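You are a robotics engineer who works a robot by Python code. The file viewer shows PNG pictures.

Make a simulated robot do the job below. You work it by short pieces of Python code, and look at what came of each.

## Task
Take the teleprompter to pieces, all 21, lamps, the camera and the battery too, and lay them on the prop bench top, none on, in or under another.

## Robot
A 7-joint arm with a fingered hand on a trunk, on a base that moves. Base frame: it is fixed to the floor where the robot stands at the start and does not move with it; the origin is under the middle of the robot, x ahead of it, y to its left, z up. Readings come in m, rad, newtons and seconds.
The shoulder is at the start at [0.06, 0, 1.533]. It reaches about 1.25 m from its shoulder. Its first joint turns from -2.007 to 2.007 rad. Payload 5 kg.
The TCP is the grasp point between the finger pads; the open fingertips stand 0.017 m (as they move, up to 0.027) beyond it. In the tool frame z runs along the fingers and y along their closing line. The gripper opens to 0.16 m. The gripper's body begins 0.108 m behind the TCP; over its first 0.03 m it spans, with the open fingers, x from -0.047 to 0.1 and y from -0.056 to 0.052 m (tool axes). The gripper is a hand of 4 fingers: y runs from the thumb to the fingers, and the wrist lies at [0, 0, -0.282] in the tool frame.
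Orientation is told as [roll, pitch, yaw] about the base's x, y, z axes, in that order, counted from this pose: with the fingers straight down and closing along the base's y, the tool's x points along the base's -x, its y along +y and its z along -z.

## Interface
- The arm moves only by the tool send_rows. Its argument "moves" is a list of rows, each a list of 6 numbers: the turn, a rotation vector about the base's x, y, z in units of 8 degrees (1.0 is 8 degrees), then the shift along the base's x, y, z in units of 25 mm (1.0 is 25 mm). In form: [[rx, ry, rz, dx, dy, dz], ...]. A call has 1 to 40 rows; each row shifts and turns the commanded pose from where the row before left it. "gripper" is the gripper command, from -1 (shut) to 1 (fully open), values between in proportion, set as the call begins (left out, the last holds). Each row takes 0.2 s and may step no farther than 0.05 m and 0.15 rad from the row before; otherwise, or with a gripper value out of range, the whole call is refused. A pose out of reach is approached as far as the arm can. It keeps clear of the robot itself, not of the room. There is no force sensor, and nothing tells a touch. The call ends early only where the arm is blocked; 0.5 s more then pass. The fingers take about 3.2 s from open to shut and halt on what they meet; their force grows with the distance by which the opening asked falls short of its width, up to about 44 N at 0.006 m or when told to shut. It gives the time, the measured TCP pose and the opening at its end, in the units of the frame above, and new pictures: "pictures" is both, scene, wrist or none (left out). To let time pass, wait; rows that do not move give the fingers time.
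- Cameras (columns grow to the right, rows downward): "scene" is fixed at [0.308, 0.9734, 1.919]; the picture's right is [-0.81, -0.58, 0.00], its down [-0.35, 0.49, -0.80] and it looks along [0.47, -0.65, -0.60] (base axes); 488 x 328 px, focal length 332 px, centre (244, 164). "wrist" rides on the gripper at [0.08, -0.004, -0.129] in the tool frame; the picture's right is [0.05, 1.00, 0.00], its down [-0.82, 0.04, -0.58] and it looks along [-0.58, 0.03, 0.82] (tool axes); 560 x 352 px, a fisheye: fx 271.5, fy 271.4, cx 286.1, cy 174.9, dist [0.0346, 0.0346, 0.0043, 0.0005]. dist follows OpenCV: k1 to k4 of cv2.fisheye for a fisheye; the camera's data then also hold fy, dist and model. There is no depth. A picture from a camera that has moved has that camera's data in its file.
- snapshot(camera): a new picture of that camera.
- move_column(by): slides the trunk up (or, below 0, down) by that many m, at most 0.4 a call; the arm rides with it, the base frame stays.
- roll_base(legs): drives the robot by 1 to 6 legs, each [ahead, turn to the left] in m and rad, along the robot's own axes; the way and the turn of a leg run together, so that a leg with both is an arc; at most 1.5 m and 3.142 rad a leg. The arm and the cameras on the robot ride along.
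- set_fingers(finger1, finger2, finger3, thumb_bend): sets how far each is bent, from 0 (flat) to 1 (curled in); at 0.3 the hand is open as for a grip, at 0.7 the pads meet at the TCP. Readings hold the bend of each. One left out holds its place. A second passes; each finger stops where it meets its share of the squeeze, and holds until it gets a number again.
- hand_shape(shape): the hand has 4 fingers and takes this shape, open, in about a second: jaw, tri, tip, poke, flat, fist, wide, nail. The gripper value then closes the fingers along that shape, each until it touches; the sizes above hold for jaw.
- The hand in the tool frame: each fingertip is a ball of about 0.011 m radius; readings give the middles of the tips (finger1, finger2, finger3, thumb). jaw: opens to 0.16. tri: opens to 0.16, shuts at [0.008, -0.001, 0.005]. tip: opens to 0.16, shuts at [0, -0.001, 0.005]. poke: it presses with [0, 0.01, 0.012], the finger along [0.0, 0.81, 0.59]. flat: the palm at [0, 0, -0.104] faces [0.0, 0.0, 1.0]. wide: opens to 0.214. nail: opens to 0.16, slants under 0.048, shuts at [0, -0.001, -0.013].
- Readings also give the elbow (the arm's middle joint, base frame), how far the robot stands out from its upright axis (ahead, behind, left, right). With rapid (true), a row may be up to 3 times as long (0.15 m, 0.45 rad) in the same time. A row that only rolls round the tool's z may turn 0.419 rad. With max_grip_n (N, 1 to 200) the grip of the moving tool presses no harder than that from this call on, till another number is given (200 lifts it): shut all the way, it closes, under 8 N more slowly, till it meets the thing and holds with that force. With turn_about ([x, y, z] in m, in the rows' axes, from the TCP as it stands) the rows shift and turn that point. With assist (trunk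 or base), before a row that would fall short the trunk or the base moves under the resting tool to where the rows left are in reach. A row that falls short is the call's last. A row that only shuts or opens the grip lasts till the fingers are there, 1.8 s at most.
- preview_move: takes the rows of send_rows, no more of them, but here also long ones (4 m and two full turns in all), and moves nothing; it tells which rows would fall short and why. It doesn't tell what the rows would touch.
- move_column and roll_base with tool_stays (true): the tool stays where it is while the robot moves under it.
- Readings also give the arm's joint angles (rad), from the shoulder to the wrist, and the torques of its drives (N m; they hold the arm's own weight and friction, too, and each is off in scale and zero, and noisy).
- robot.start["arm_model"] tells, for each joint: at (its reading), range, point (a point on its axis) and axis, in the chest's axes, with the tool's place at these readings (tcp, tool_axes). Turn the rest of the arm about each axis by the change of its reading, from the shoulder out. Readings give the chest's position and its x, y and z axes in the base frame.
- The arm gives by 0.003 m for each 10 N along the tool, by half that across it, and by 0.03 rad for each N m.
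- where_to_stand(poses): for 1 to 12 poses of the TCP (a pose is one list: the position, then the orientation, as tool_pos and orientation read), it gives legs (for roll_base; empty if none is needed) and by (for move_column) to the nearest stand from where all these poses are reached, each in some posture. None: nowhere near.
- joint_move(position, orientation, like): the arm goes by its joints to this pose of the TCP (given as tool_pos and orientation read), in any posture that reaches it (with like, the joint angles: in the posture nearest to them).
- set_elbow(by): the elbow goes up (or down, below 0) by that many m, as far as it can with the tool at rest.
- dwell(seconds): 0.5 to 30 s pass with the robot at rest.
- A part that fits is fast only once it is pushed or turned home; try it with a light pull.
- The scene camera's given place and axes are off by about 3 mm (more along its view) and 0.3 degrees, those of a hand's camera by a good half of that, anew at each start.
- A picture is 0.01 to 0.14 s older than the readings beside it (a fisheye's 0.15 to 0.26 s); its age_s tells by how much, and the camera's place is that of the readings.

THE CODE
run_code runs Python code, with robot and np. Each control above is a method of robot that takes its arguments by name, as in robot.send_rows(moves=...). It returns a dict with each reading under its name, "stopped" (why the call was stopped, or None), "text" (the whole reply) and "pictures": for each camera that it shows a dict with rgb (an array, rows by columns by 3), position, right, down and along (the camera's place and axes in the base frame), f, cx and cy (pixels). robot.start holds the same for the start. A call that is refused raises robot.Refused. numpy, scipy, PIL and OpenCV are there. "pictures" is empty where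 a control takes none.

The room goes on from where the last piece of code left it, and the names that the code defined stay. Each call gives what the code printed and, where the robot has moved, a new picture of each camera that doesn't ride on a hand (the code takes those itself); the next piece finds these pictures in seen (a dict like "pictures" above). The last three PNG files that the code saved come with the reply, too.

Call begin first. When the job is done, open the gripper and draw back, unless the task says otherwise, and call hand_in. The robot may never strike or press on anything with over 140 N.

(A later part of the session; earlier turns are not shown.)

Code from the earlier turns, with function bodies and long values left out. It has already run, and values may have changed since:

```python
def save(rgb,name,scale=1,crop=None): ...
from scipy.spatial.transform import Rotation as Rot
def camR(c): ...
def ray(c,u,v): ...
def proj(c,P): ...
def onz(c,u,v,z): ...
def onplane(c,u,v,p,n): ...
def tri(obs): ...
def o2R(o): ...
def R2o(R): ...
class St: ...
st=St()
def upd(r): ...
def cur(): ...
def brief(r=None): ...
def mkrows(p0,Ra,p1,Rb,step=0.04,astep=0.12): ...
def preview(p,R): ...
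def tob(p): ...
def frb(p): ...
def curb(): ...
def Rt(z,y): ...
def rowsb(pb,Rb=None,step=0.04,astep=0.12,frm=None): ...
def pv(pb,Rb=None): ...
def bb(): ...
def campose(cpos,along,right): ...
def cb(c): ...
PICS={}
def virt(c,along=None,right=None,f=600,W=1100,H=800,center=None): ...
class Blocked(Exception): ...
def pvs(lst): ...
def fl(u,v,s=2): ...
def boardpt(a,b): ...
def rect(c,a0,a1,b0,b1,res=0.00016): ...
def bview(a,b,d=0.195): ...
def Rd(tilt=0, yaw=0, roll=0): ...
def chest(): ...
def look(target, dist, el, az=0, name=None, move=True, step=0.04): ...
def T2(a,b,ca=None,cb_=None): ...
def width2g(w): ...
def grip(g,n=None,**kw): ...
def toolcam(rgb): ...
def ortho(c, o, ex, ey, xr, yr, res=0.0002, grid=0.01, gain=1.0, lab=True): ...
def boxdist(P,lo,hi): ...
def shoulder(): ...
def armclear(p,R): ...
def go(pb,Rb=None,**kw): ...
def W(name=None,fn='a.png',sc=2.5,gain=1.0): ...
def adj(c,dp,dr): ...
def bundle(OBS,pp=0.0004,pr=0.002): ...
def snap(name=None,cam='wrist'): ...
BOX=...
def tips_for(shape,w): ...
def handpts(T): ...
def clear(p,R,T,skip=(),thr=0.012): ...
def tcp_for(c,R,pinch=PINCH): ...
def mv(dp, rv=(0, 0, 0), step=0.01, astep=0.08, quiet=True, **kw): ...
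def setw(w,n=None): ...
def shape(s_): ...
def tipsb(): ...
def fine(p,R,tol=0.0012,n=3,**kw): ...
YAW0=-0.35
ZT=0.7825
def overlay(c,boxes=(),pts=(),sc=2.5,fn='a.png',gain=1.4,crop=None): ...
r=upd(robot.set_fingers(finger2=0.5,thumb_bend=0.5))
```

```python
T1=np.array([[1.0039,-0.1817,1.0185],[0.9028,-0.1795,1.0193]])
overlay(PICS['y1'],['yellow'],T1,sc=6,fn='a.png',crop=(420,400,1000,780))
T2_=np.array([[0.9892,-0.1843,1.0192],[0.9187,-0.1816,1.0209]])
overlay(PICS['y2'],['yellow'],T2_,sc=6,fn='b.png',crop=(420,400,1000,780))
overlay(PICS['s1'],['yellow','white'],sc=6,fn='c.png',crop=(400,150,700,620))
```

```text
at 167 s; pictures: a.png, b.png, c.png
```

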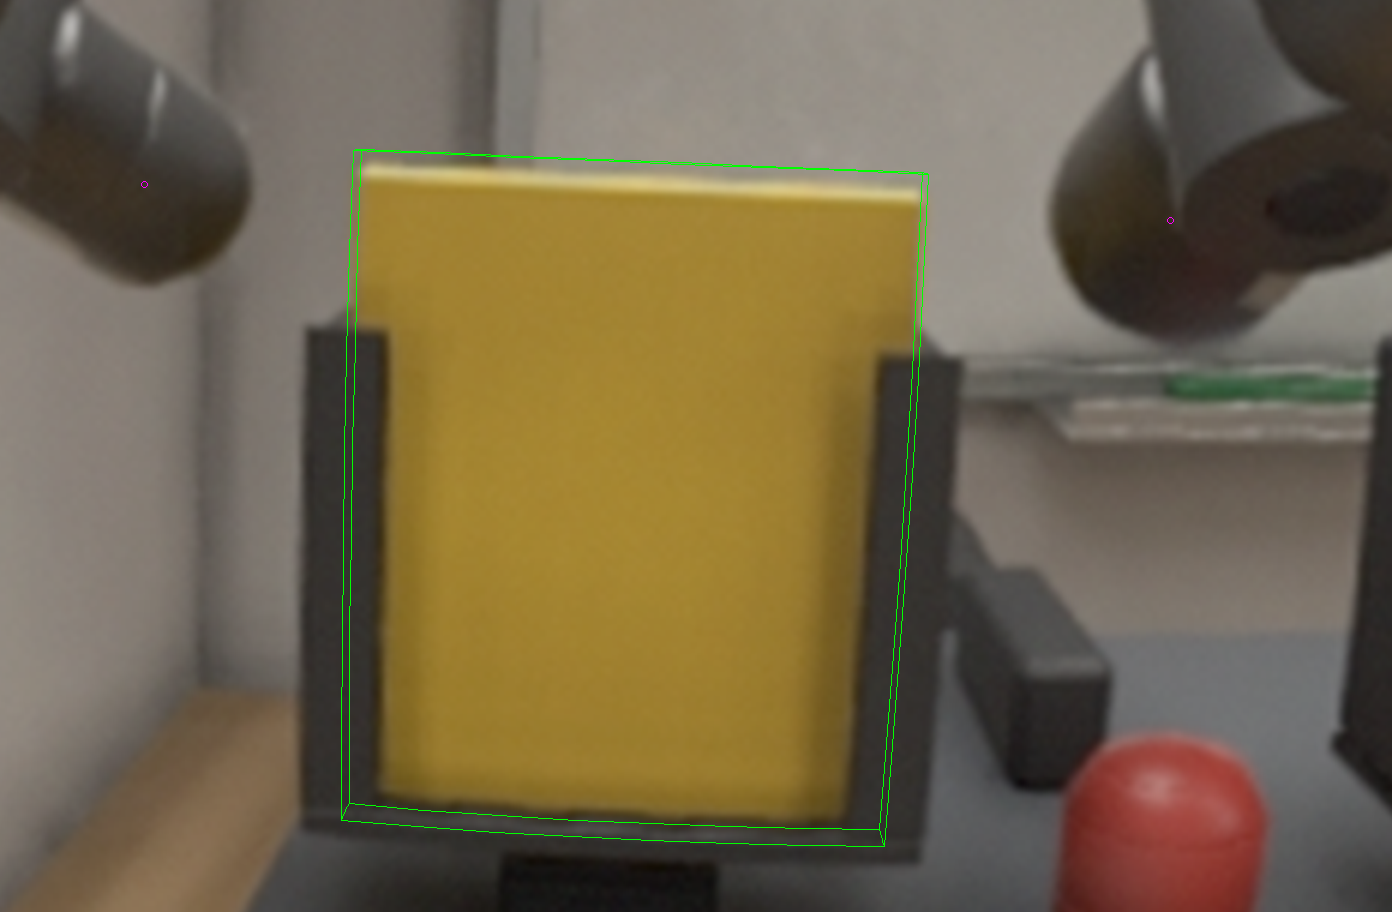

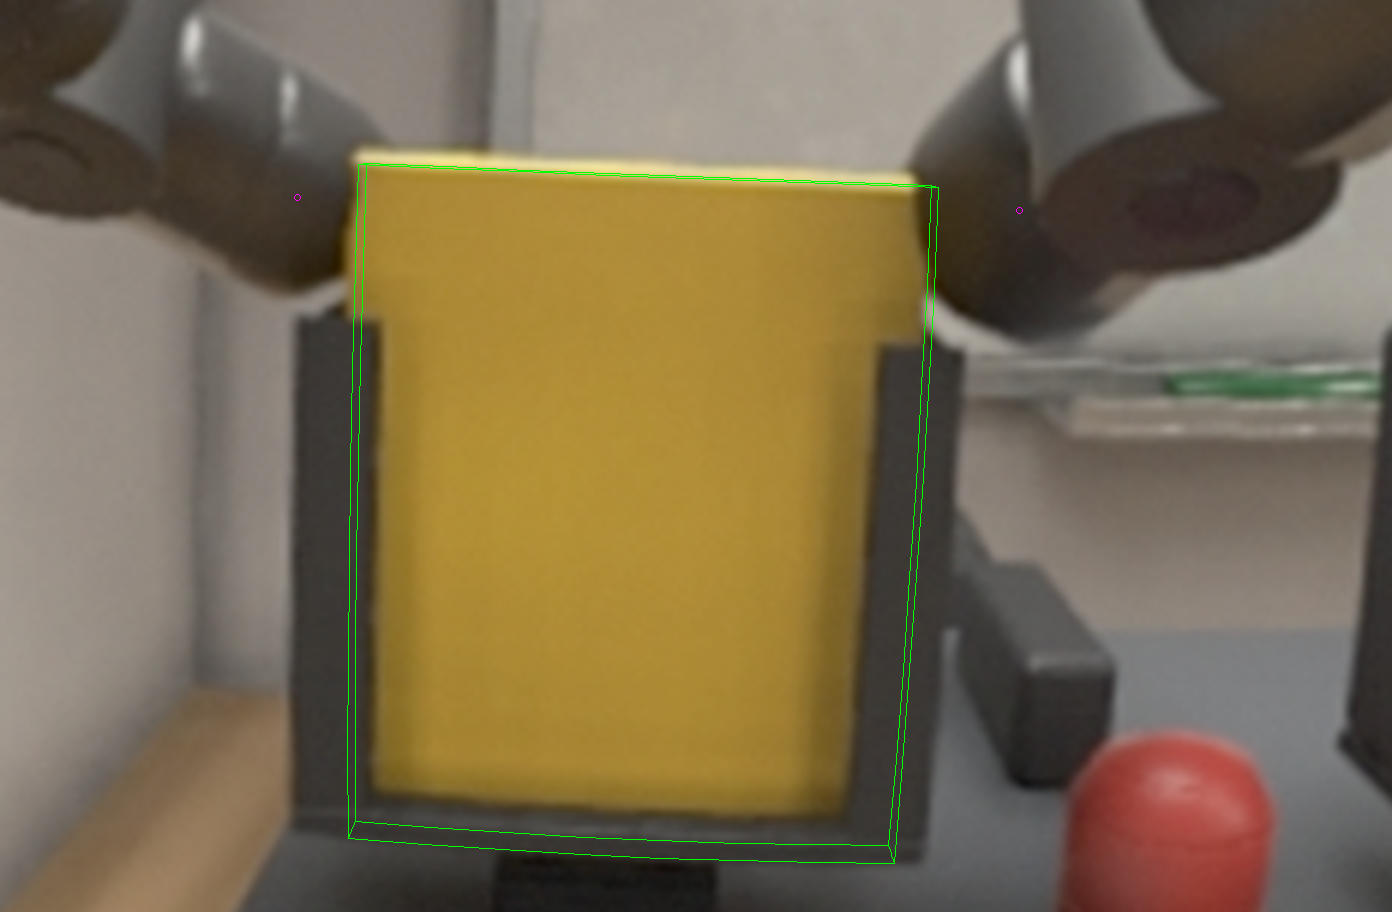

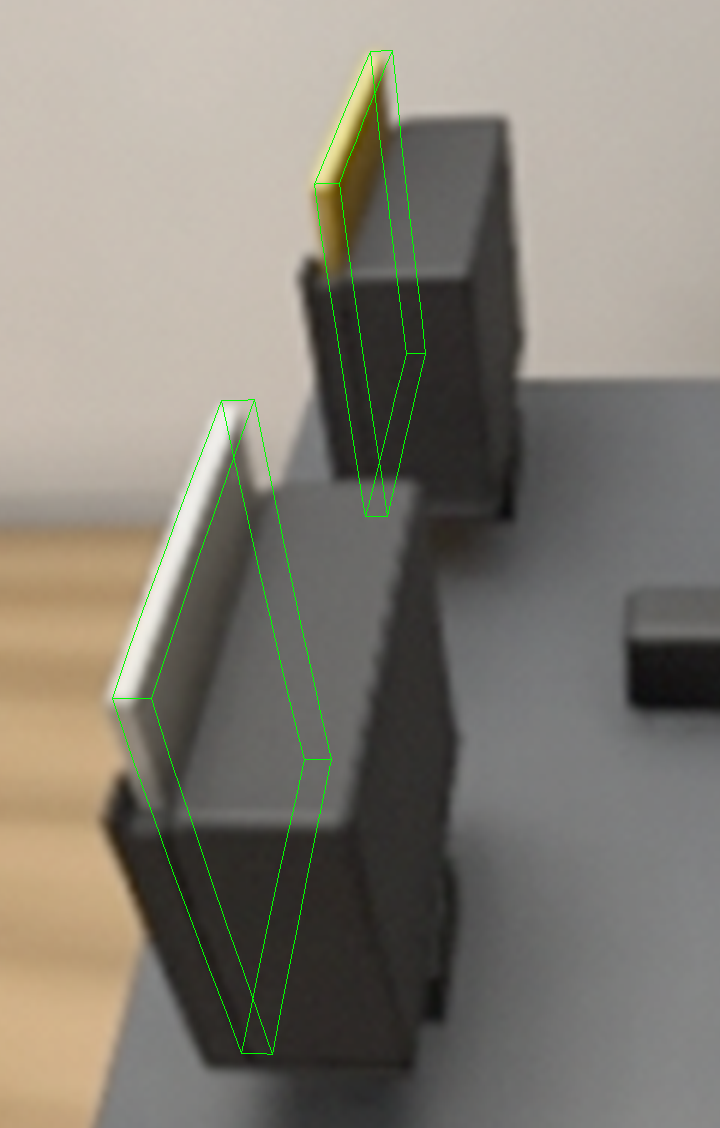

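```python
mv((0,0.05,0.01),step=0.02)
shape('tip'); setw(0.072)
def skew(R,w):
    # turn the hand about its x so that the line through the two tip centres lies along R's y
    return R@Rot.from_rotvec([-0.0022/(w+0.018),0,0]).as_matrix()
BOX['yellow']=((0.9273,-0.1814,0.958),(0.982,-0.1784,1.023)); BOX['white']=((0.812,-0.1806,0.958),(0.8665,-0.1776,1.023))
Rg=skew(Rd(76,-90+YAW0),0.054); cY=np.array([0.9546,-0.1793,1.0188]); pg=tcp_for(cY,Rg)
print((np.array(tips_for('tip',0.05))@Rg.T+pg))
print(clear(pg,Rg,tips_for('tip',0.072)),armclear(pg+[0,0,0.07],Rg))
go(pg-Rg[:,2]*0.04,Rg); fine(pg,Rg,step=0.012,tol=0.001)
print(tipsb()); overlay(snap('y7'),['yellow'],tipsb()[[1,3]],sc=6,fn='a.png',crop=(420,380,1000,780))
```

```text
[[ 1.0791 -0.1497  0.9955]
 [ 0.9916 -0.1794  1.0188]
 [ 1.079  -0.1642  1.0537]
 [ 0.9176 -0.1792  1.0188]]
[('lampF', 'th.0', 8.6), ('yellow', 'f2.0', 9.6)] (0.113, 0.057)
t 173.1 P [ 0.9528 -0.1334  1.031 ] z [ 0.028 -0.968 -0.249] y [1.    0.026 0.011] w 0.0721 stop None q [-0.61  0.95 -0.68  1.5  -0.86  1.18  0.6 ] elb [0.56 0.22 1.35]
t 176.1 P [ 0.9561 -0.1749  1.0205] z [ 0.028 -0.97  -0.243] y [1.    0.027 0.009] w 0.0721 stop None q [-0.57  0.97 -0.69  1.51 -0.87  1.13  0.61] elb [0.57 0.21 1.34]
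[[ 1.0764 -0.1526  0.9954]
 [ 1.0026 -0.1798  1.0192]
 [ 1.0788 -0.1665  1.054 ]
 [ 0.9072 -0.1806  1.0191]]
at 176 s; pictures: scene, a.png
```

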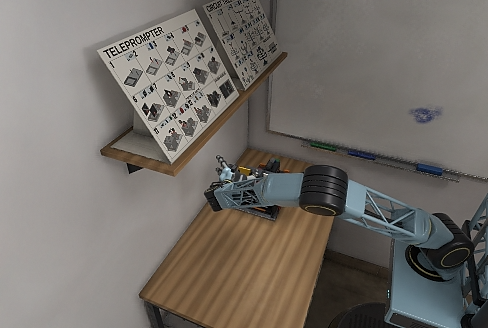

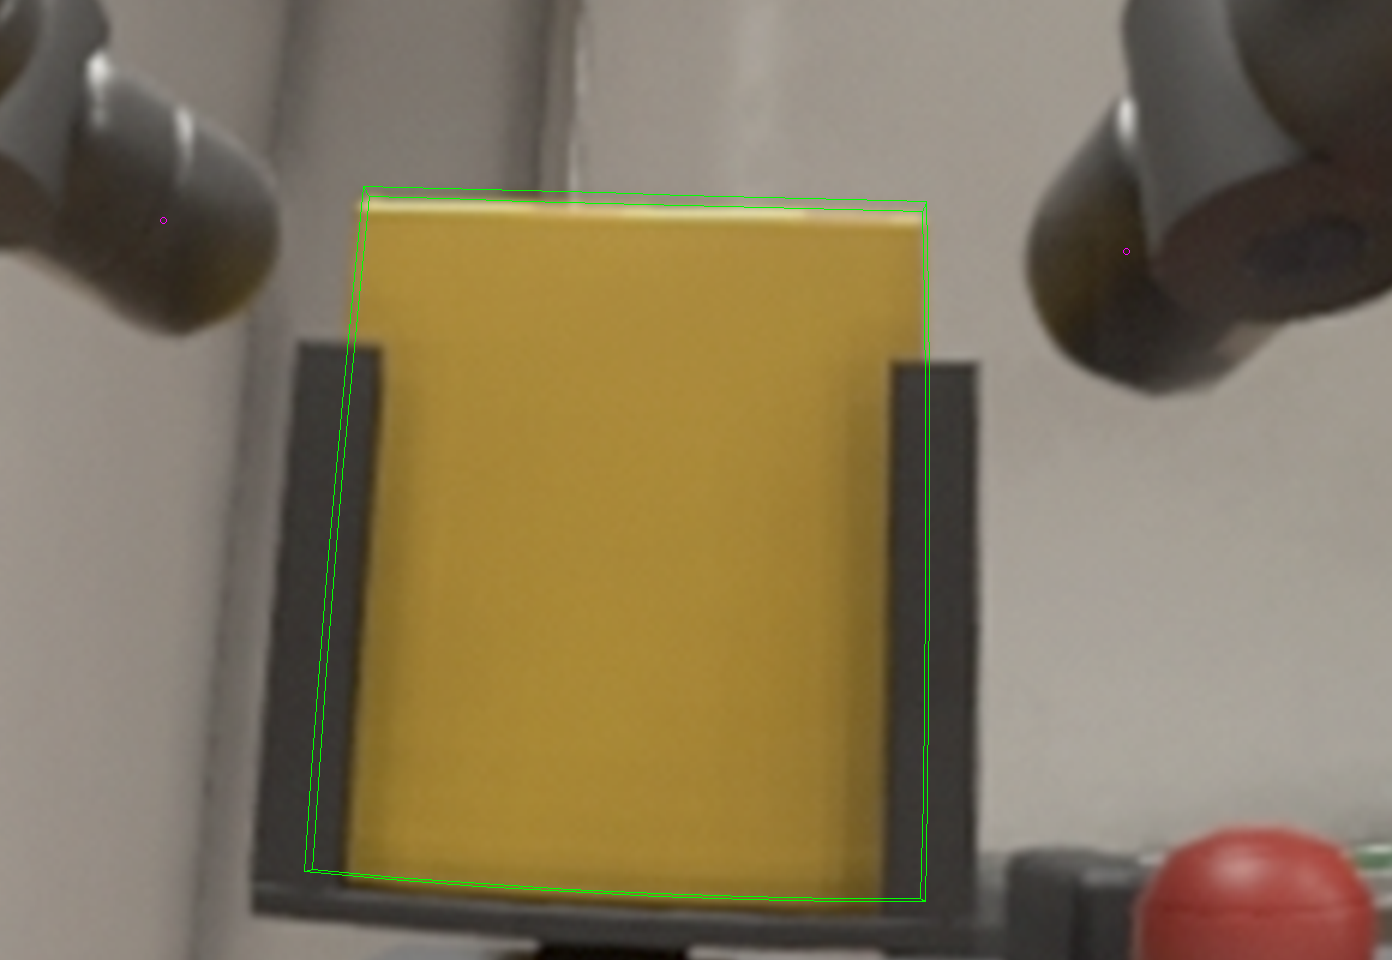

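```python
mv((0,0.0005,-0.001),(0,0.028,0))
print(tipsb()[[1,3]])
print(setw(0,8)); print(st.r['fingertips']); print(tipsb()[[1,3]])
overlay(snap('y8'),[],tipsb()[[1,3]],sc=4,fn='a.png',crop=(420,380,1000,780))
for i in range(3):
    mv((0,0,0.012),step=0.004); print(st.r['gripper_width'],tipsb()[[1,3]].ravel())
W('y9','b.png',sc=2,gain=1.4)
```

```text
[[ 1.0014 -0.1804  1.0155]
 [ 0.906  -0.1811  1.0181]]
0.0496
[[0.0296, 0.0967, 0.0039], [-0.0006, 0.0351, 0.0062], [-0.0302, 0.0987, 0.0028], [0.0004, -0.0382, 0.0044]]
[[ 0.9904 -0.1804  1.0164]
 [ 0.9171 -0.1802  1.0173]]
0.0496 [ 0.9907 -0.1801  1.0294  0.9188 -0.1795  1.0304]
0.0496 [ 0.9897 -0.1802  1.0425  0.9179 -0.1797  1.0437]
0.0496 [ 0.991  -0.1809  1.0527  0.9192 -0.1803  1.0538]
at 182 s; pictures: scene, a.png, b.png
```

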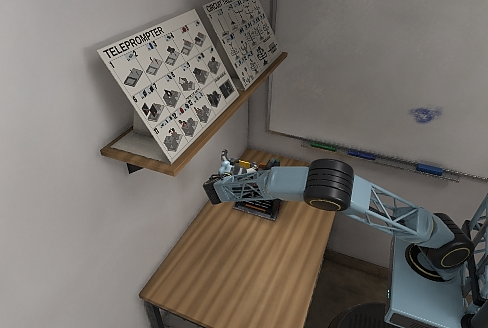

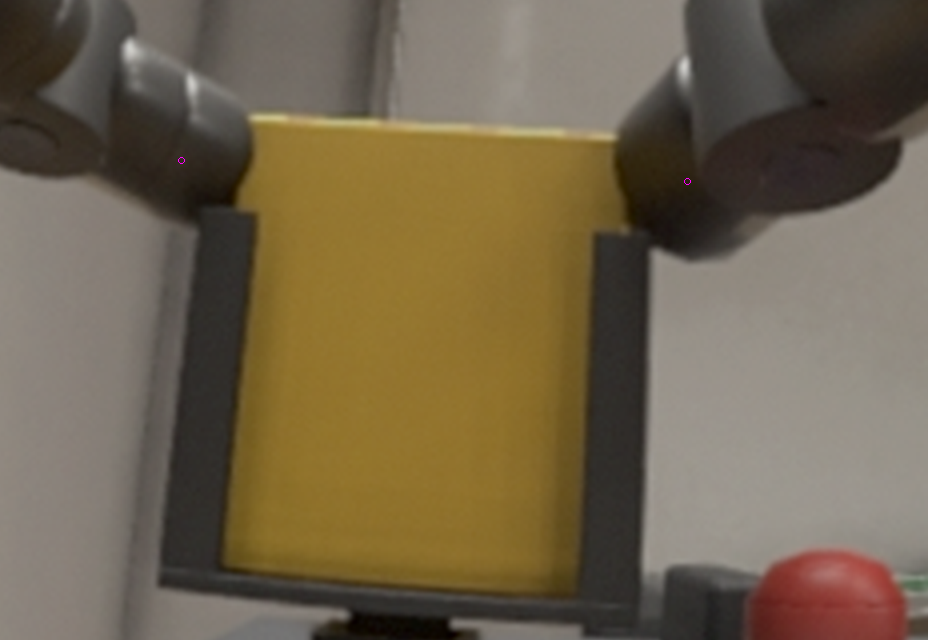

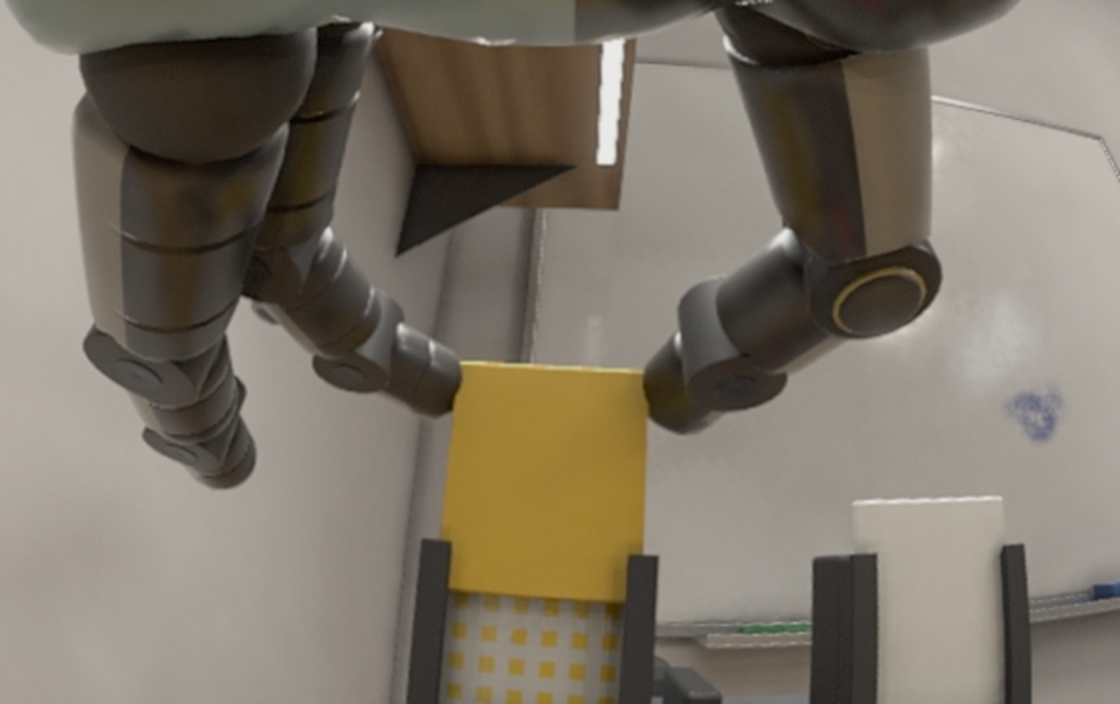

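```python
mv((0,0,0.026),step=0.005)
mv((0,0.06,0),step=0.015); print(st.r['gripper_width'])
W('y10','a.png',sc=1.5,gain=1.4)
Rp=skew(Rd(0,-90),0.054); cP=np.array([0.60,-0.20,ZT+0.0135]); pp=tcp_for(cP,Rp)
L=[((0.76,-0.06,1.02),Rd(45,-90)),(pp+[0,0,0.07],Rp)]
print(pvs(L+[(pp,Rp)]))
for p,R in L: go(p,R,step=0.025,astep=0.08)
print(st.r['gripper_width']); W('y11','b.png',sc=1.5,gain=1.4)
```

```text
0.0496
5 every row is in reach
t 187.1 P [ 0.7596 -0.0597  1.0196] z [ 0.008 -0.705 -0.709] y [1.    0.007 0.004] w 0.0496 stop None q [-0.63  0.43 -0.46  1.99 -0.68  1.04  0.63] elb [0.4  0.12 1.52]
t 189.8 P [ 0.6019 -0.2011  0.8709] z [ 0.028  0.004 -1.   ] y [1.    0.001 0.028] w 0.0496 stop None q [ 0.22  0.32 -0.28  2.36  0.24  0.46 -0.69] elb [ 0.39 -0.06  1.54]
0.0496
at 190 s; pictures: scene, a.png, b.png
```

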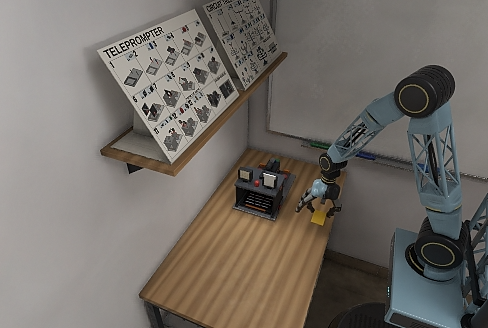

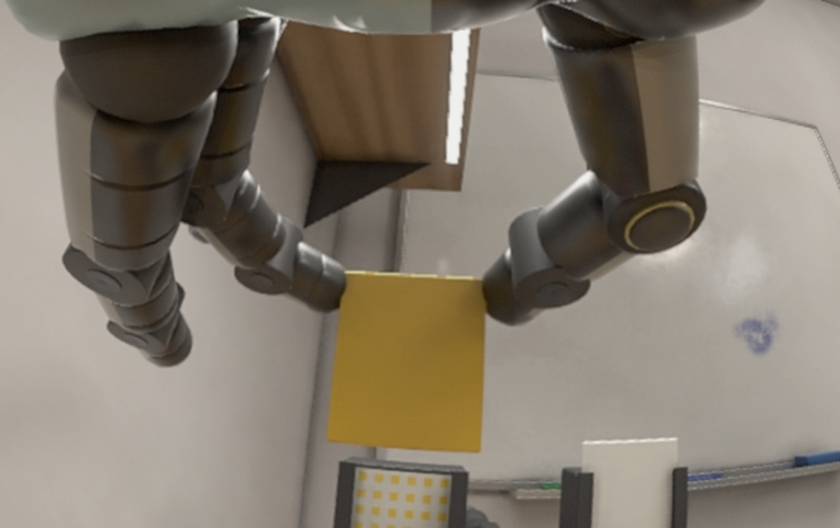

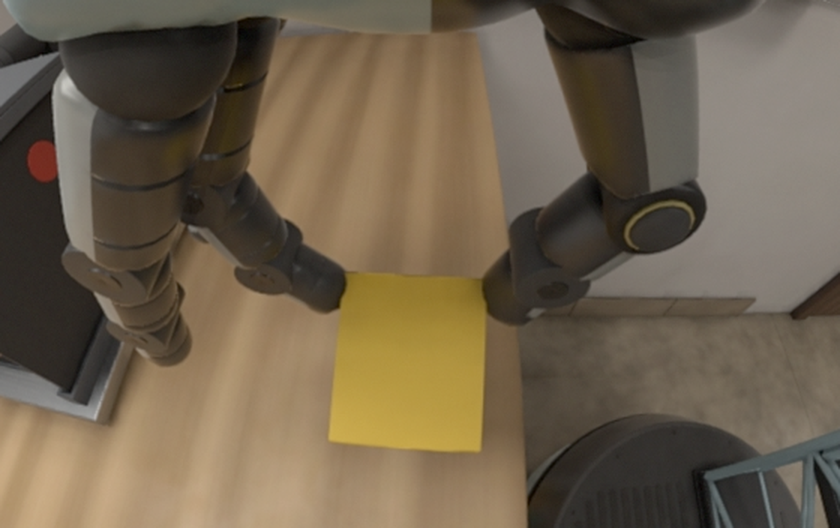

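```python
c=PICS['y11']; print([onz(c,*fl(u,v,1.5),ZT) for u,v in [(527,520),(517,310),(480,35)]])
pp=pp+[0.005,0,0]
go(pp+[0,0,0.02],Rp,step=0.015); fine(pp+[0,0,0.001],Rp,step=0.005); print(tipsb())
W('y12','a.png',sc=1.5,gain=1.3)
for w in (0.052,0.056,0.061,0.07): grip(width2g(w))
mv((0,0,0.07),step=0.015); W('y13','b.png',sc=1.5,gain=1.3)
```

```text
[array([ 0.5417, -0.1186,  0.7825]), array([ 0.5405, -0.2402,  0.7825]), array([ 0.5374, -0.6375,  0.7825])]
t 190.9 P [ 0.6059 -0.2006  0.8214] z [ 0.024  0.004 -1.   ] y [1.    0.002 0.024] w 0.0496 stop None q [ 0.27  0.44 -0.21  2.36  0.3   0.35 -0.74] elb [ 0.44 -0.08  1.52]
t 193.7 P [ 0.6055 -0.2006  0.8028] z [ 0.025  0.004 -1.   ] y [1.    0.001 0.025] w 0.0496 stop None q [ 0.3   0.47 -0.18  2.36  0.32  0.3  -0.76] elb [ 0.45 -0.09  1.51]
[[ 0.7004 -0.1703  0.8009]
 [ 0.6407 -0.2012  0.7975]
 [ 0.7008 -0.2305  0.8012]
 [ 0.5689 -0.2004  0.798 ]]
at 198 s; pictures: scene, a.png, b.png
```

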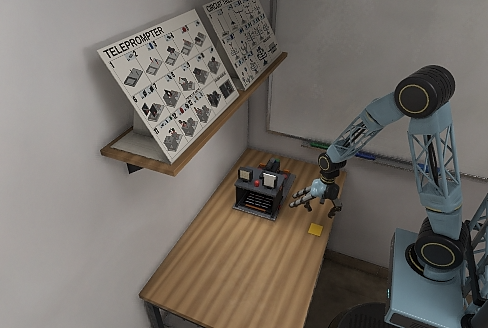

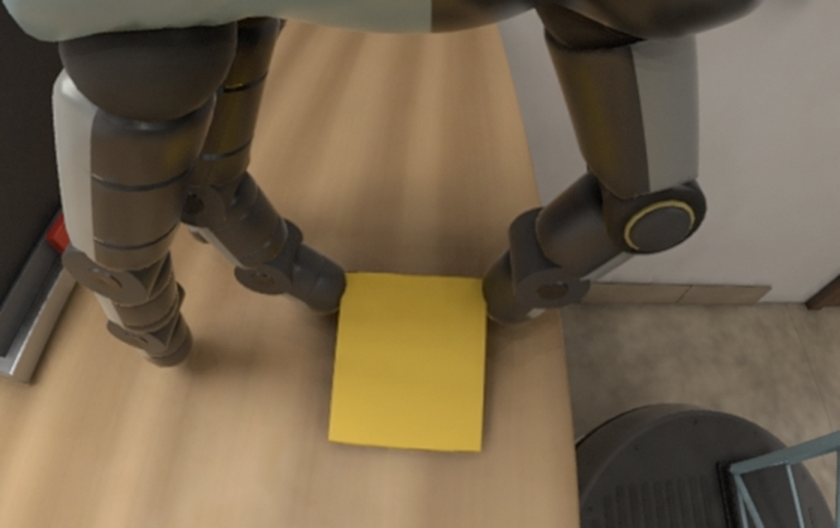

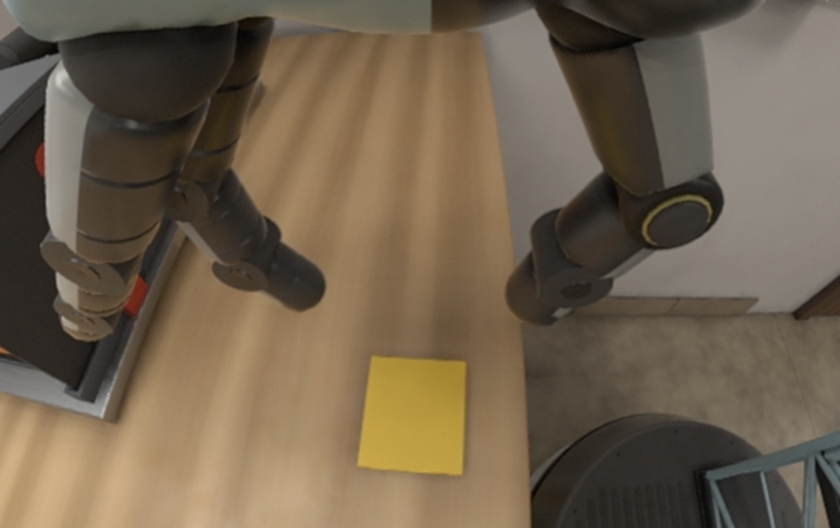

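```python
def lay(name,pts,h):
    pts=np.array(pts); BOX[name]=((pts[:,0].min(),pts[:,1].min(),ZT),(pts[:,0].max(),pts[:,1].max(),ZT+h)); print(name,np.round(BOX[name],3).tolist())
c=PICS['y13']; del BOX['yellow']; lay('yellow_',[onz(c,*fl(u,v,1.5),ZT+0.003) for u,v in [(372,357),(466,361),(463,474),(358,466)]],0.004)
BOX['table']=((0.54,-0.67,0.7),(1.15,0.396,ZT))
def T3(**kw):
    p,e=tri([(PICS[k],*fl(*uv,2.5)) for k,uv in kw.items()]); return p.round(4),e
print('tally top',T3(s3=(687,302),s4=(692,107),y0=(854,742),y1=(905,707)))
print('tally front bottom',T3(s3=(686,377),s5=(688,528),y0=(852,830),y1=(900,821)))
print('tally dome centre',T3(s3=(687,329),s4=(692,140),y0=(854,775),y1=(904,750),s5=(688,479)))
print('tally left',onplane(PICS['y1'],*fl(861,760,2.5),(0,-0.18,0),(0,1,0)),onplane(PICS['y1'],*fl(947,760,2.5),(0,-0.18,0),(0,1,0)))
print('lampN back top near',onplane(PICS['s1'],*fl(545,493,2.5),(0,0,1.008),(0,0,1)),onplane(PICS['s1'],*fl(573,350,2.5),(0,0,1.008),(0,0,1)))
print('lampF back top',onplane(PICS['s1'],*fl(596,265,2.5),(0,0,1.008),(0,0,1)),onplane(PICS['s1'],*fl(611,199,2.5),(0,0,1.008),(0,0,1)))
print('lampN bottom back',onplane(PICS['s1'],*fl(573,594,2.5),(0.808,0,0),(1,0,0)),onplane(PICS['s1'],*fl(487,594,2.5),(0.808,0,0),(1,0,0)))
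Rg=Rd(0,YAW0); pg=tcp_for((0.897,-0.178,0.955),Rg)
print(clear(pg,Rg,tips_for('tip',0.04)),armclear(pg+[0,0,0.06],Rg))
Rl=skew(Rd(85,-90+YAW0),0.063); pl=tcp_for((0.956,-0.192,0.985),Rl)
print(clear(pl,Rl,tips_for('tip',0.075),skip=['tally']))
```

```text
yellow_ [[0.577, -0.206, 0.782], [0.631, -0.143, 0.786]]
tally top (array([ 0.8971, -0.1849,  0.966 ]), [0.0005, 0.0004, 0.001, 0.0015])
tally front bottom (array([ 0.8975, -0.1735,  0.9387]), [0.0008, 0.0011, 0.001, 0.0013])
tally dome centre (array([ 0.8969, -0.1828,  0.955 ]), [0.0006, 0.0003, 0.0007, 0.0016, 0.0002])
tally left [ 0.9087 -0.18    0.9521] [ 0.8859 -0.18    0.9513]
lampN back top near [ 0.8082 -0.2016  1.008 ] [ 0.8686 -0.2013  1.008 ]
lampF back top [ 0.9226 -0.2029  1.008 ] [ 0.9831 -0.2029  1.008 ]
lampN bottom back [ 0.808  -0.2027  0.9597] [ 0.808  -0.1743  0.9579]
[('handle', 'th.0', 1.4), ('roof', 'f2.0', 5.6), ('tally', 'th.0', 7.0)] (0.03, 0.207)
[('lampF', 'th.0', 5.5)]
at 198 s; pictures: none, as the robot has not moved
```

```python
BOX['tally']=((0.8855,-0.1943,0.939),(0.9085,-0.1713,0.966))
BOX['lampN']=((0.808,-0.2017,0.957),(0.870,-0.174,1.008)); BOX['lampF']=((0.923,-0.203,0.957),(0.986,-0.175,1.008))
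Rl=skew(Rd(90,-90+YAW0),0.063); pl=tcp_for((0.955,-0.189,0.984),Rl)
print(clear(pl,Rl,tips_for('tip',0.078)))
L=[((0.68,-0.08,0.95),Rd(10,-90)),((0.88,-0.04,1.0),Rd(60,-90)),(pl-Rl[:,2]*0.06,Rl)]
print(pvs(L+[(pl,Rl)]))
setw(0.078)
for p,R in L: go(p,R)
fine(pl,Rl,step=0.015); print(tipsb())
overlay(snap('l0'),['lampF','lampN'],tipsb()[[1,3]],fn='a.png')
```

```text
[('tally', 'th.0', 6.3), ('lampF', 'th.0', 8.0)]
8 every row is in reach
t 200.8 P [ 0.6799 -0.0791  0.9485] z [ 0.001 -0.176 -0.984] y [1.    0.001 0.001] w 0.0765 stop None q [-0.3   0.26 -0.39  2.22 -0.13  0.67  0.02] elb [0.36 0.03 1.56]
t 202.9 P [ 0.8811 -0.0391  1.001 ] z [-0.002 -0.864 -0.504] y [ 1.    -0.002  0.001] w 0.0765 stop None q [-0.61  0.76 -0.46  1.64 -0.75  1.22  0.65] elb [0.51 0.19 1.42]
t 204.3 P [ 0.9557 -0.1235  0.9833] z [ 0.018 -1.    -0.   ] y [ 1.     0.018 -0.007] w 0.0765 stop None q [-0.59  1.11 -0.61  1.45 -1.01  1.34  0.76] elb [0.6  0.23 1.27]
t 207.3 P [ 0.9563 -0.1829  0.9837] z [ 0.018 -1.     0.006] y [ 1.     0.018 -0.003] w 0.0765 stop None q [-0.53  1.11 -0.64  1.48 -1.06  1.27  0.79] elb [0.61 0.21 1.27]
[[ 1.078  -0.1677  0.9531]
 [ 1.0053 -0.1885  0.9839]
 [ 1.0815 -0.1655  1.0137]
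 [ 0.9054 -0.1886  0.9835]]
at 207 s; pictures: scene, a.png
```

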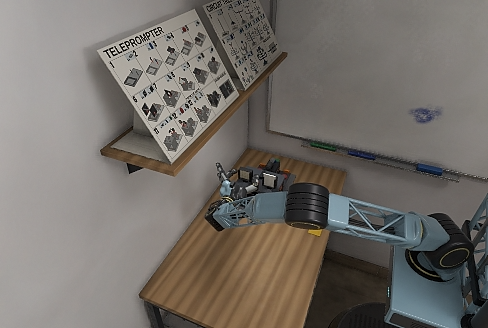

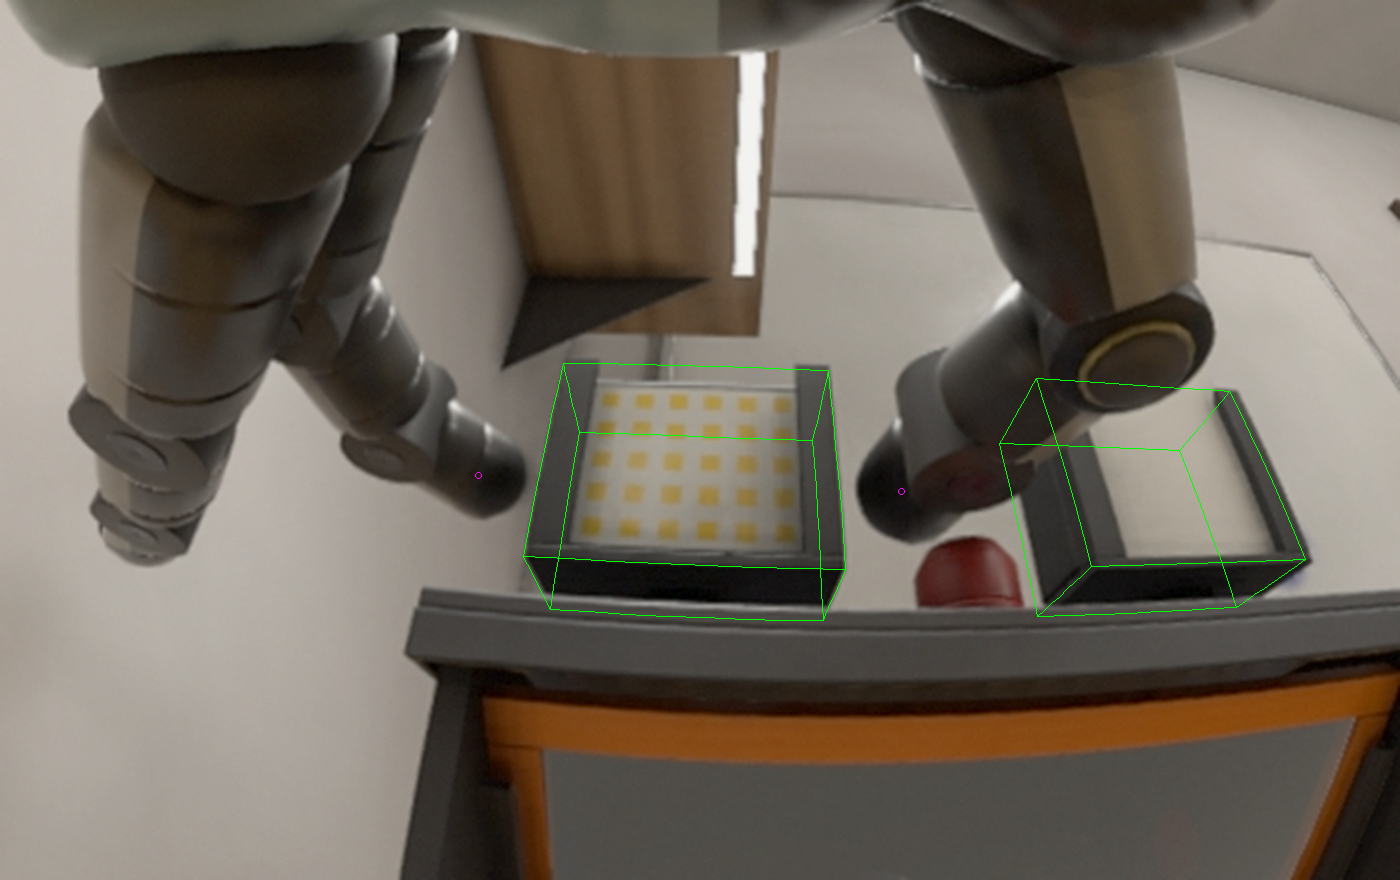

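```python
print(setw(0,12)); print(tipsb()[[1,3]])
mv((0,0,0.008),step=0.003); print(st.r['gripper_width'],tipsb()[[1,3]].ravel())
overlay(snap('l1'),['roof'],fn='a.png',sc=2)
```

```text
0.0559
[[ 0.9945 -0.1893  0.9833]
 [ 0.9158 -0.1884  0.9838]]
0.0559 [ 0.9955 -0.1892  0.9921  0.9156 -0.1891  0.9914]
at 210 s; pictures: scene, a.png
```

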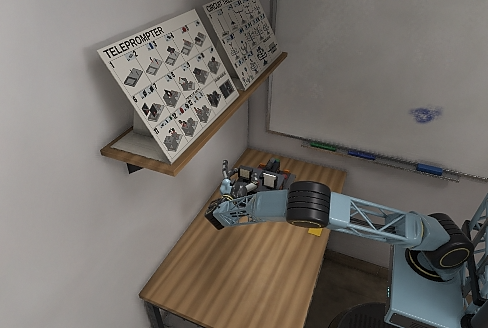

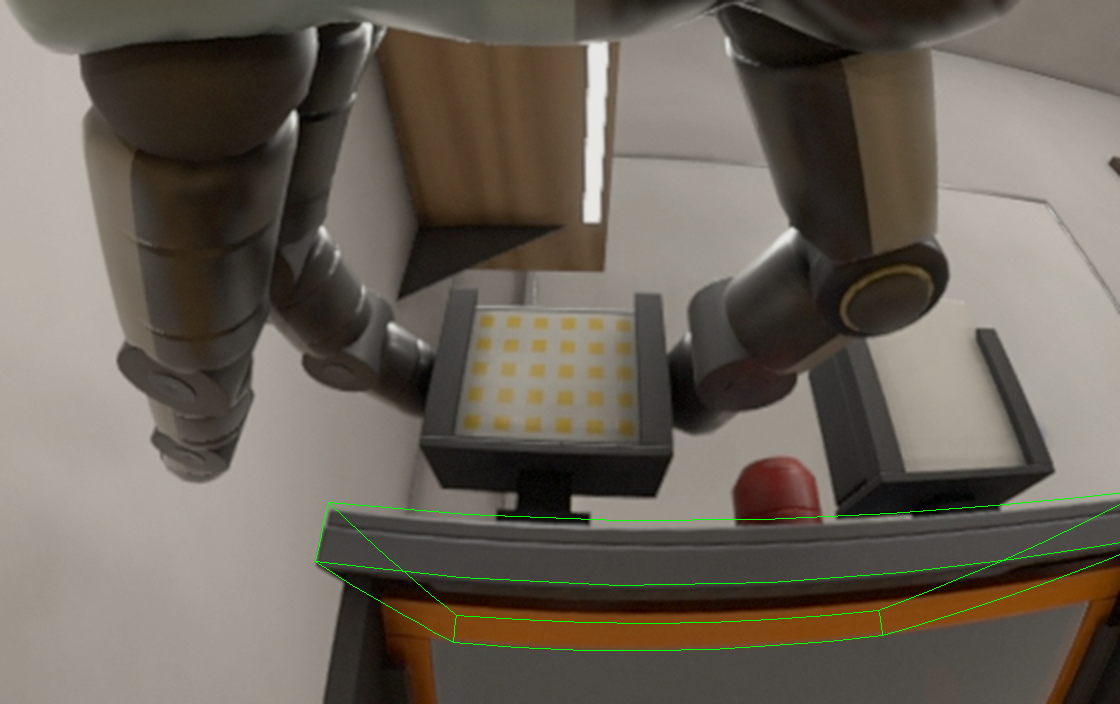

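```python
mv((0,0,0.024),step=0.005); W('l2','a.png',sc=1.5,gain=1.4)
mv((0,0.08,0.005),step=0.02); del BOX['lampF']
Rp=skew(Rd(0,-90),0.063); cP=np.array([0.60,-0.40,ZT+0.014]); pp=tcp_for(cP,Rp)
L=[((0.76,-0.06,1.02),Rd(45,-90)),((0.61,-0.2,0.92),Rp),(pp+[0,0,0.05],Rp)]
print(pvs(L+[(pp,Rp)]))
for p,R in L: go(p,R,step=0.03,astep=0.1)
fine(pp+[0,0,0.008],Rp,step=0.012)
print(st.r['gripper_width']); W('l3','b.png',sc=1.5,gain=1.4)
```

```text
7 every row is in reach
t 215.3 P [ 0.7585 -0.0601  1.0197] z [ 0.003 -0.71  -0.704] y [ 1.     0.007 -0.002] w 0.0559 stop None q [-0.58  0.42 -0.4   1.99 -0.71  1.06  0.65] elb [0.41 0.11 1.52]
t 217.4 P [ 0.6112 -0.2002  0.9216] z [ 0.027  0.004 -1.   ] y [ 1.    -0.001  0.027] w 0.0558 stop None q [ 0.05  0.25 -0.44  2.31  0.22  0.59 -0.65] elb [ 0.35 -0.03  1.56]
t 219.4 P [ 0.6001 -0.4004  0.8504] z [ 0.026  0.006 -1.   ] y [ 1.    -0.002  0.026] w 0.0558 stop None q [ 0.48  0.53 -0.37  2.08  0.38  0.58 -1.12] elb [ 0.44 -0.15  1.49]
t 220.6 P [ 0.6003 -0.3998  0.8095] z [ 0.028 -0.006 -1.   ] y [ 1.    -0.004  0.028] w 0.0558 stop None q [ 0.52  0.59 -0.32  2.09  0.42  0.49 -1.15] elb [ 0.46 -0.17  1.47]
0.0558
at 221 s; pictures: scene, a.png, b.png
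```

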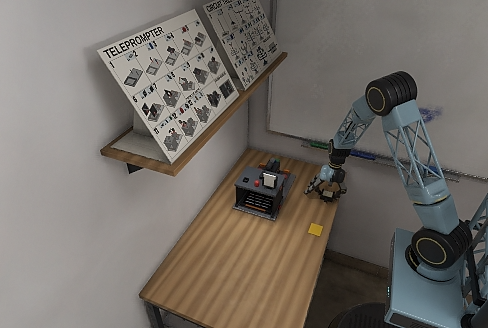

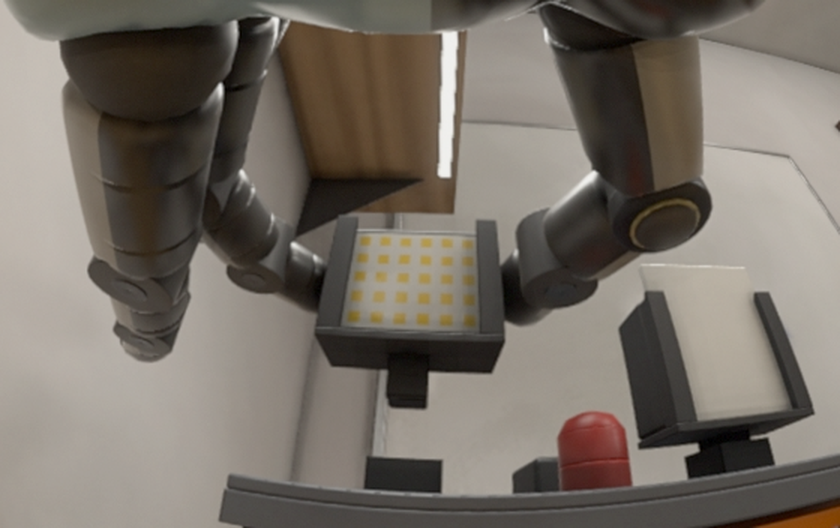

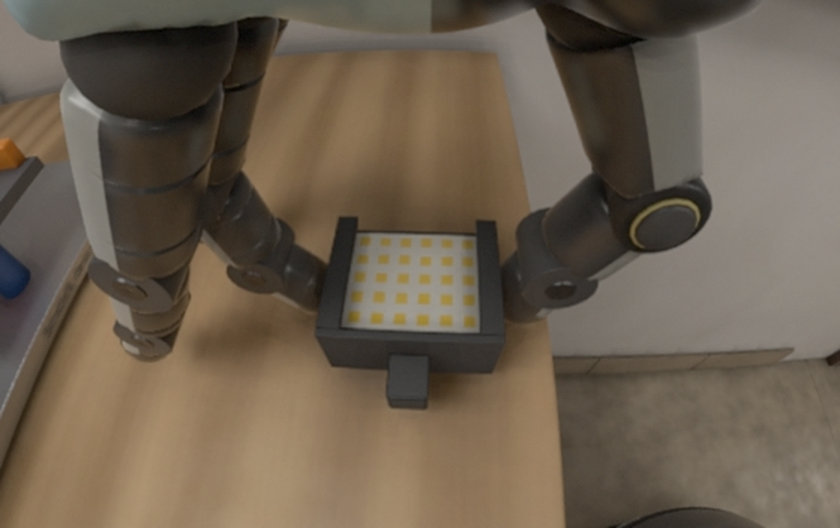

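```python
def touchdown(maxd,step=0.0015,lag=0.0017,d=(0,0,-1)):
    d=np.array(d,float); p0=curb()[0]; s_=0; log=[]
    while s_<maxd-1e-9:
        mv(d*step); s_+=step; l=s_-(curb()[0]-p0)@d; log.append(round(l*1000,1))
        if l>lag and (len(log)>1 and log[-2]>0.3 or l>lag+0.001): break
    print('touchdown',round(s_,4),log,'P',curb()[0])
    return l>lag
def release(w0,w1):
    for w in np.arange(w0+0.004,w1+0.001,0.005): grip(width2g(w))
touchdown(0.012); mv((0,0,0.001))
release(0.056,0.08); mv((0,0,0.07),step=0.015)
W('l4','a.png',sc=1.5,gain=1.3)
BOX['lampF_']=((0.569,-0.425,ZT),(0.631,-0.355,ZT+0.029))
Rg=skew(Rd(76,-90+YAW0),0.054); cW=np.array([0.8393,-0.1790,1.0175]); pg=tcp_for(cW,Rg)
print(clear(pg,Rg,tips_for('tip',0.072)))
setw(0.072)
for p,R in [((0.62,-0.2,0.93),Rd(0,-90)),((0.72,-0.05,1.0),Rd(40,-90)),(pg-Rg[:,2]*0.07,Rg)]: go(p,R)
go(pg-Rg[:,2]*0.01,Rg,step=0.02,quiet=True); fine(pg,Rg,step=0.012,tol=0.001)
print(tipsb()); overlay(snap('w0'),['white'],tipsb()[[1,3]],sc=5,fn='b.png',crop=(420,380,1000,780))
```

```text
touchdown 0.009 [np.float64(0.0), np.float64(0.3), np.float64(1.8), np.float64(0.8), np.float64(0.5), np.float64(1.7)] P [ 0.6026 -0.3991  0.8022]
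[('lampN', 'th.0', 8.2), ('white', 'th.0', 9.7)]
t 232.4 P [ 0.6194 -0.2009  0.9295] z [-0.004 -0.    -1.   ] y [ 1.     0.004 -0.004] w 0.0721 stop None q [ 0.04  0.26 -0.44  2.27  0.18  0.64 -0.6 ] elb [ 0.36 -0.03  1.56]
t 234.0 P [ 0.7208 -0.0474  1.0024] z [ 0.001 -0.64  -0.768] y [ 1.     0.002 -0.001] w 0.0721 stop None q [-0.48  0.35 -0.26  2.09 -0.7   1.02  0.7 ] elb [0.39 0.08 1.54]
t 235.7 P [ 0.8383 -0.1083  1.0344] z [ 0.022 -0.97  -0.241] y [1.    0.021 0.005] w 0.0721 stop None q [-0.58  0.72 -0.42  1.82 -1.06  1.31  0.86] elb [0.51 0.18 1.43]
t 238.0 P [ 0.8401 -0.1744  1.018 ] z [ 0.027 -0.971 -0.239] y [1.    0.026 0.005] w 0.0721 stop None q [-0.51  0.74 -0.47  1.86 -1.13  1.21  0.89] elb [0.52 0.16 1.43]
[[ 0.9647 -0.1498  0.993 ]
 [ 0.8863 -0.1799  1.0168]
 [ 0.9644 -0.1634  1.051 ]
 [ 0.7913 -0.1795  1.017 ]]
at 238 s; pictures: scene, a.png, b.png
```

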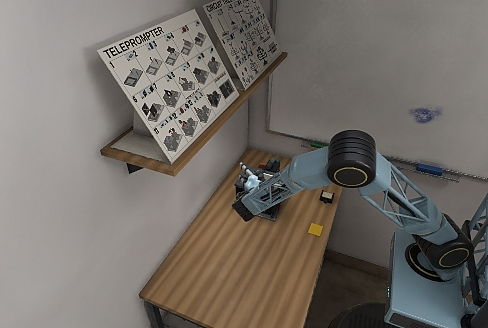

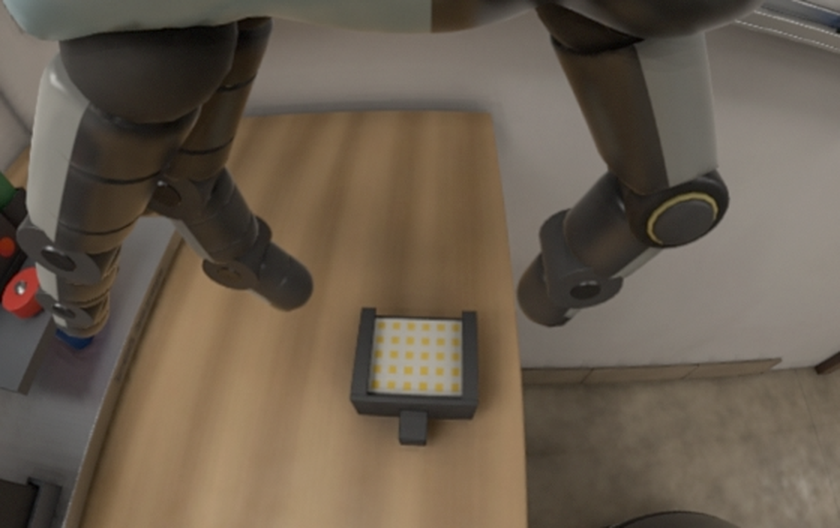

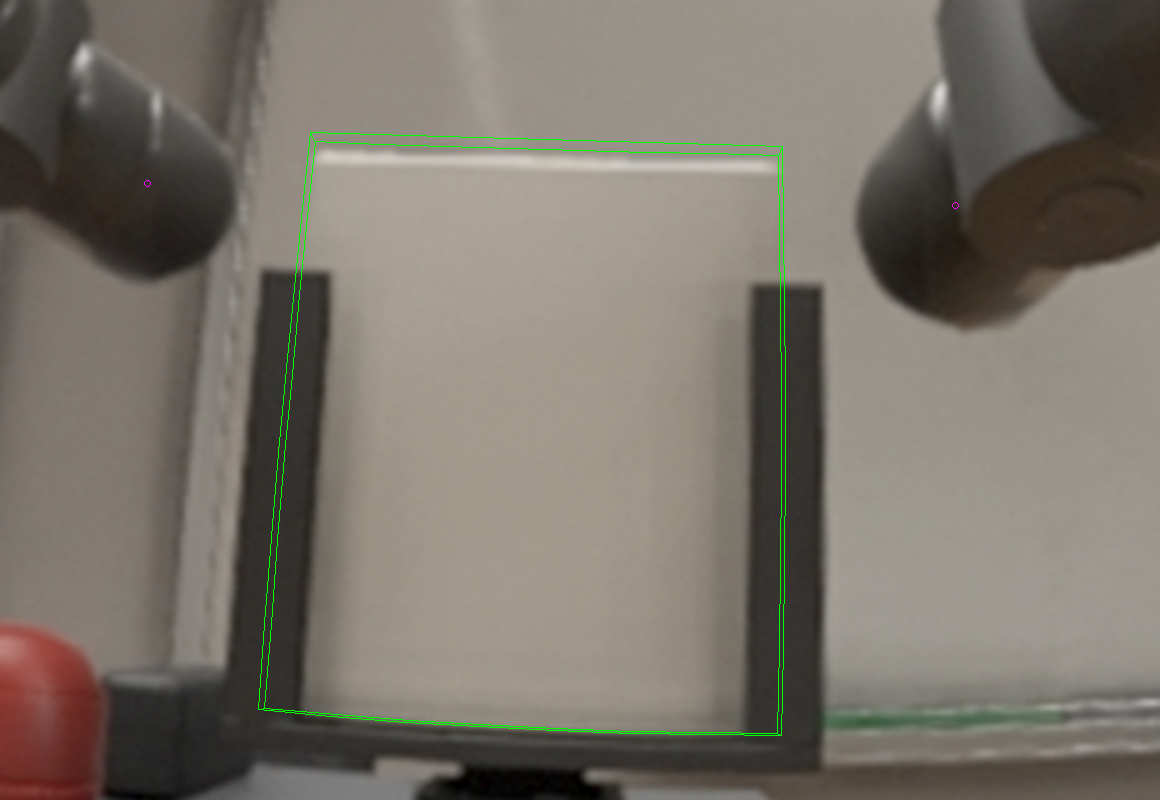

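```python
mv((0,0.0005,-0.0003),(0,0.012,0))
print(setw(0,8)); print(tipsb()[[1,3]].ravel())
for i in range(3):
    mv((0,0,0.012),step=0.004); print(st.r['gripper_width'],tipsb()[[1,3]].ravel())
W('w1','a.png',sc=2,gain=1.2)
```

```text
0.0492
[ 0.8756 -0.1789  1.0167  0.8032 -0.1788  1.0167]
0.0492 [ 0.8745 -0.1794  1.0284  0.8022 -0.1791  1.0284]
0.0492 [ 0.8757 -0.1798  1.0429  0.8034 -0.1795  1.0429]
0.0492 [ 0.8748 -0.1797  1.0527  0.8025 -0.1794  1.0527]
at 244 s; pictures: scene, a.png
```

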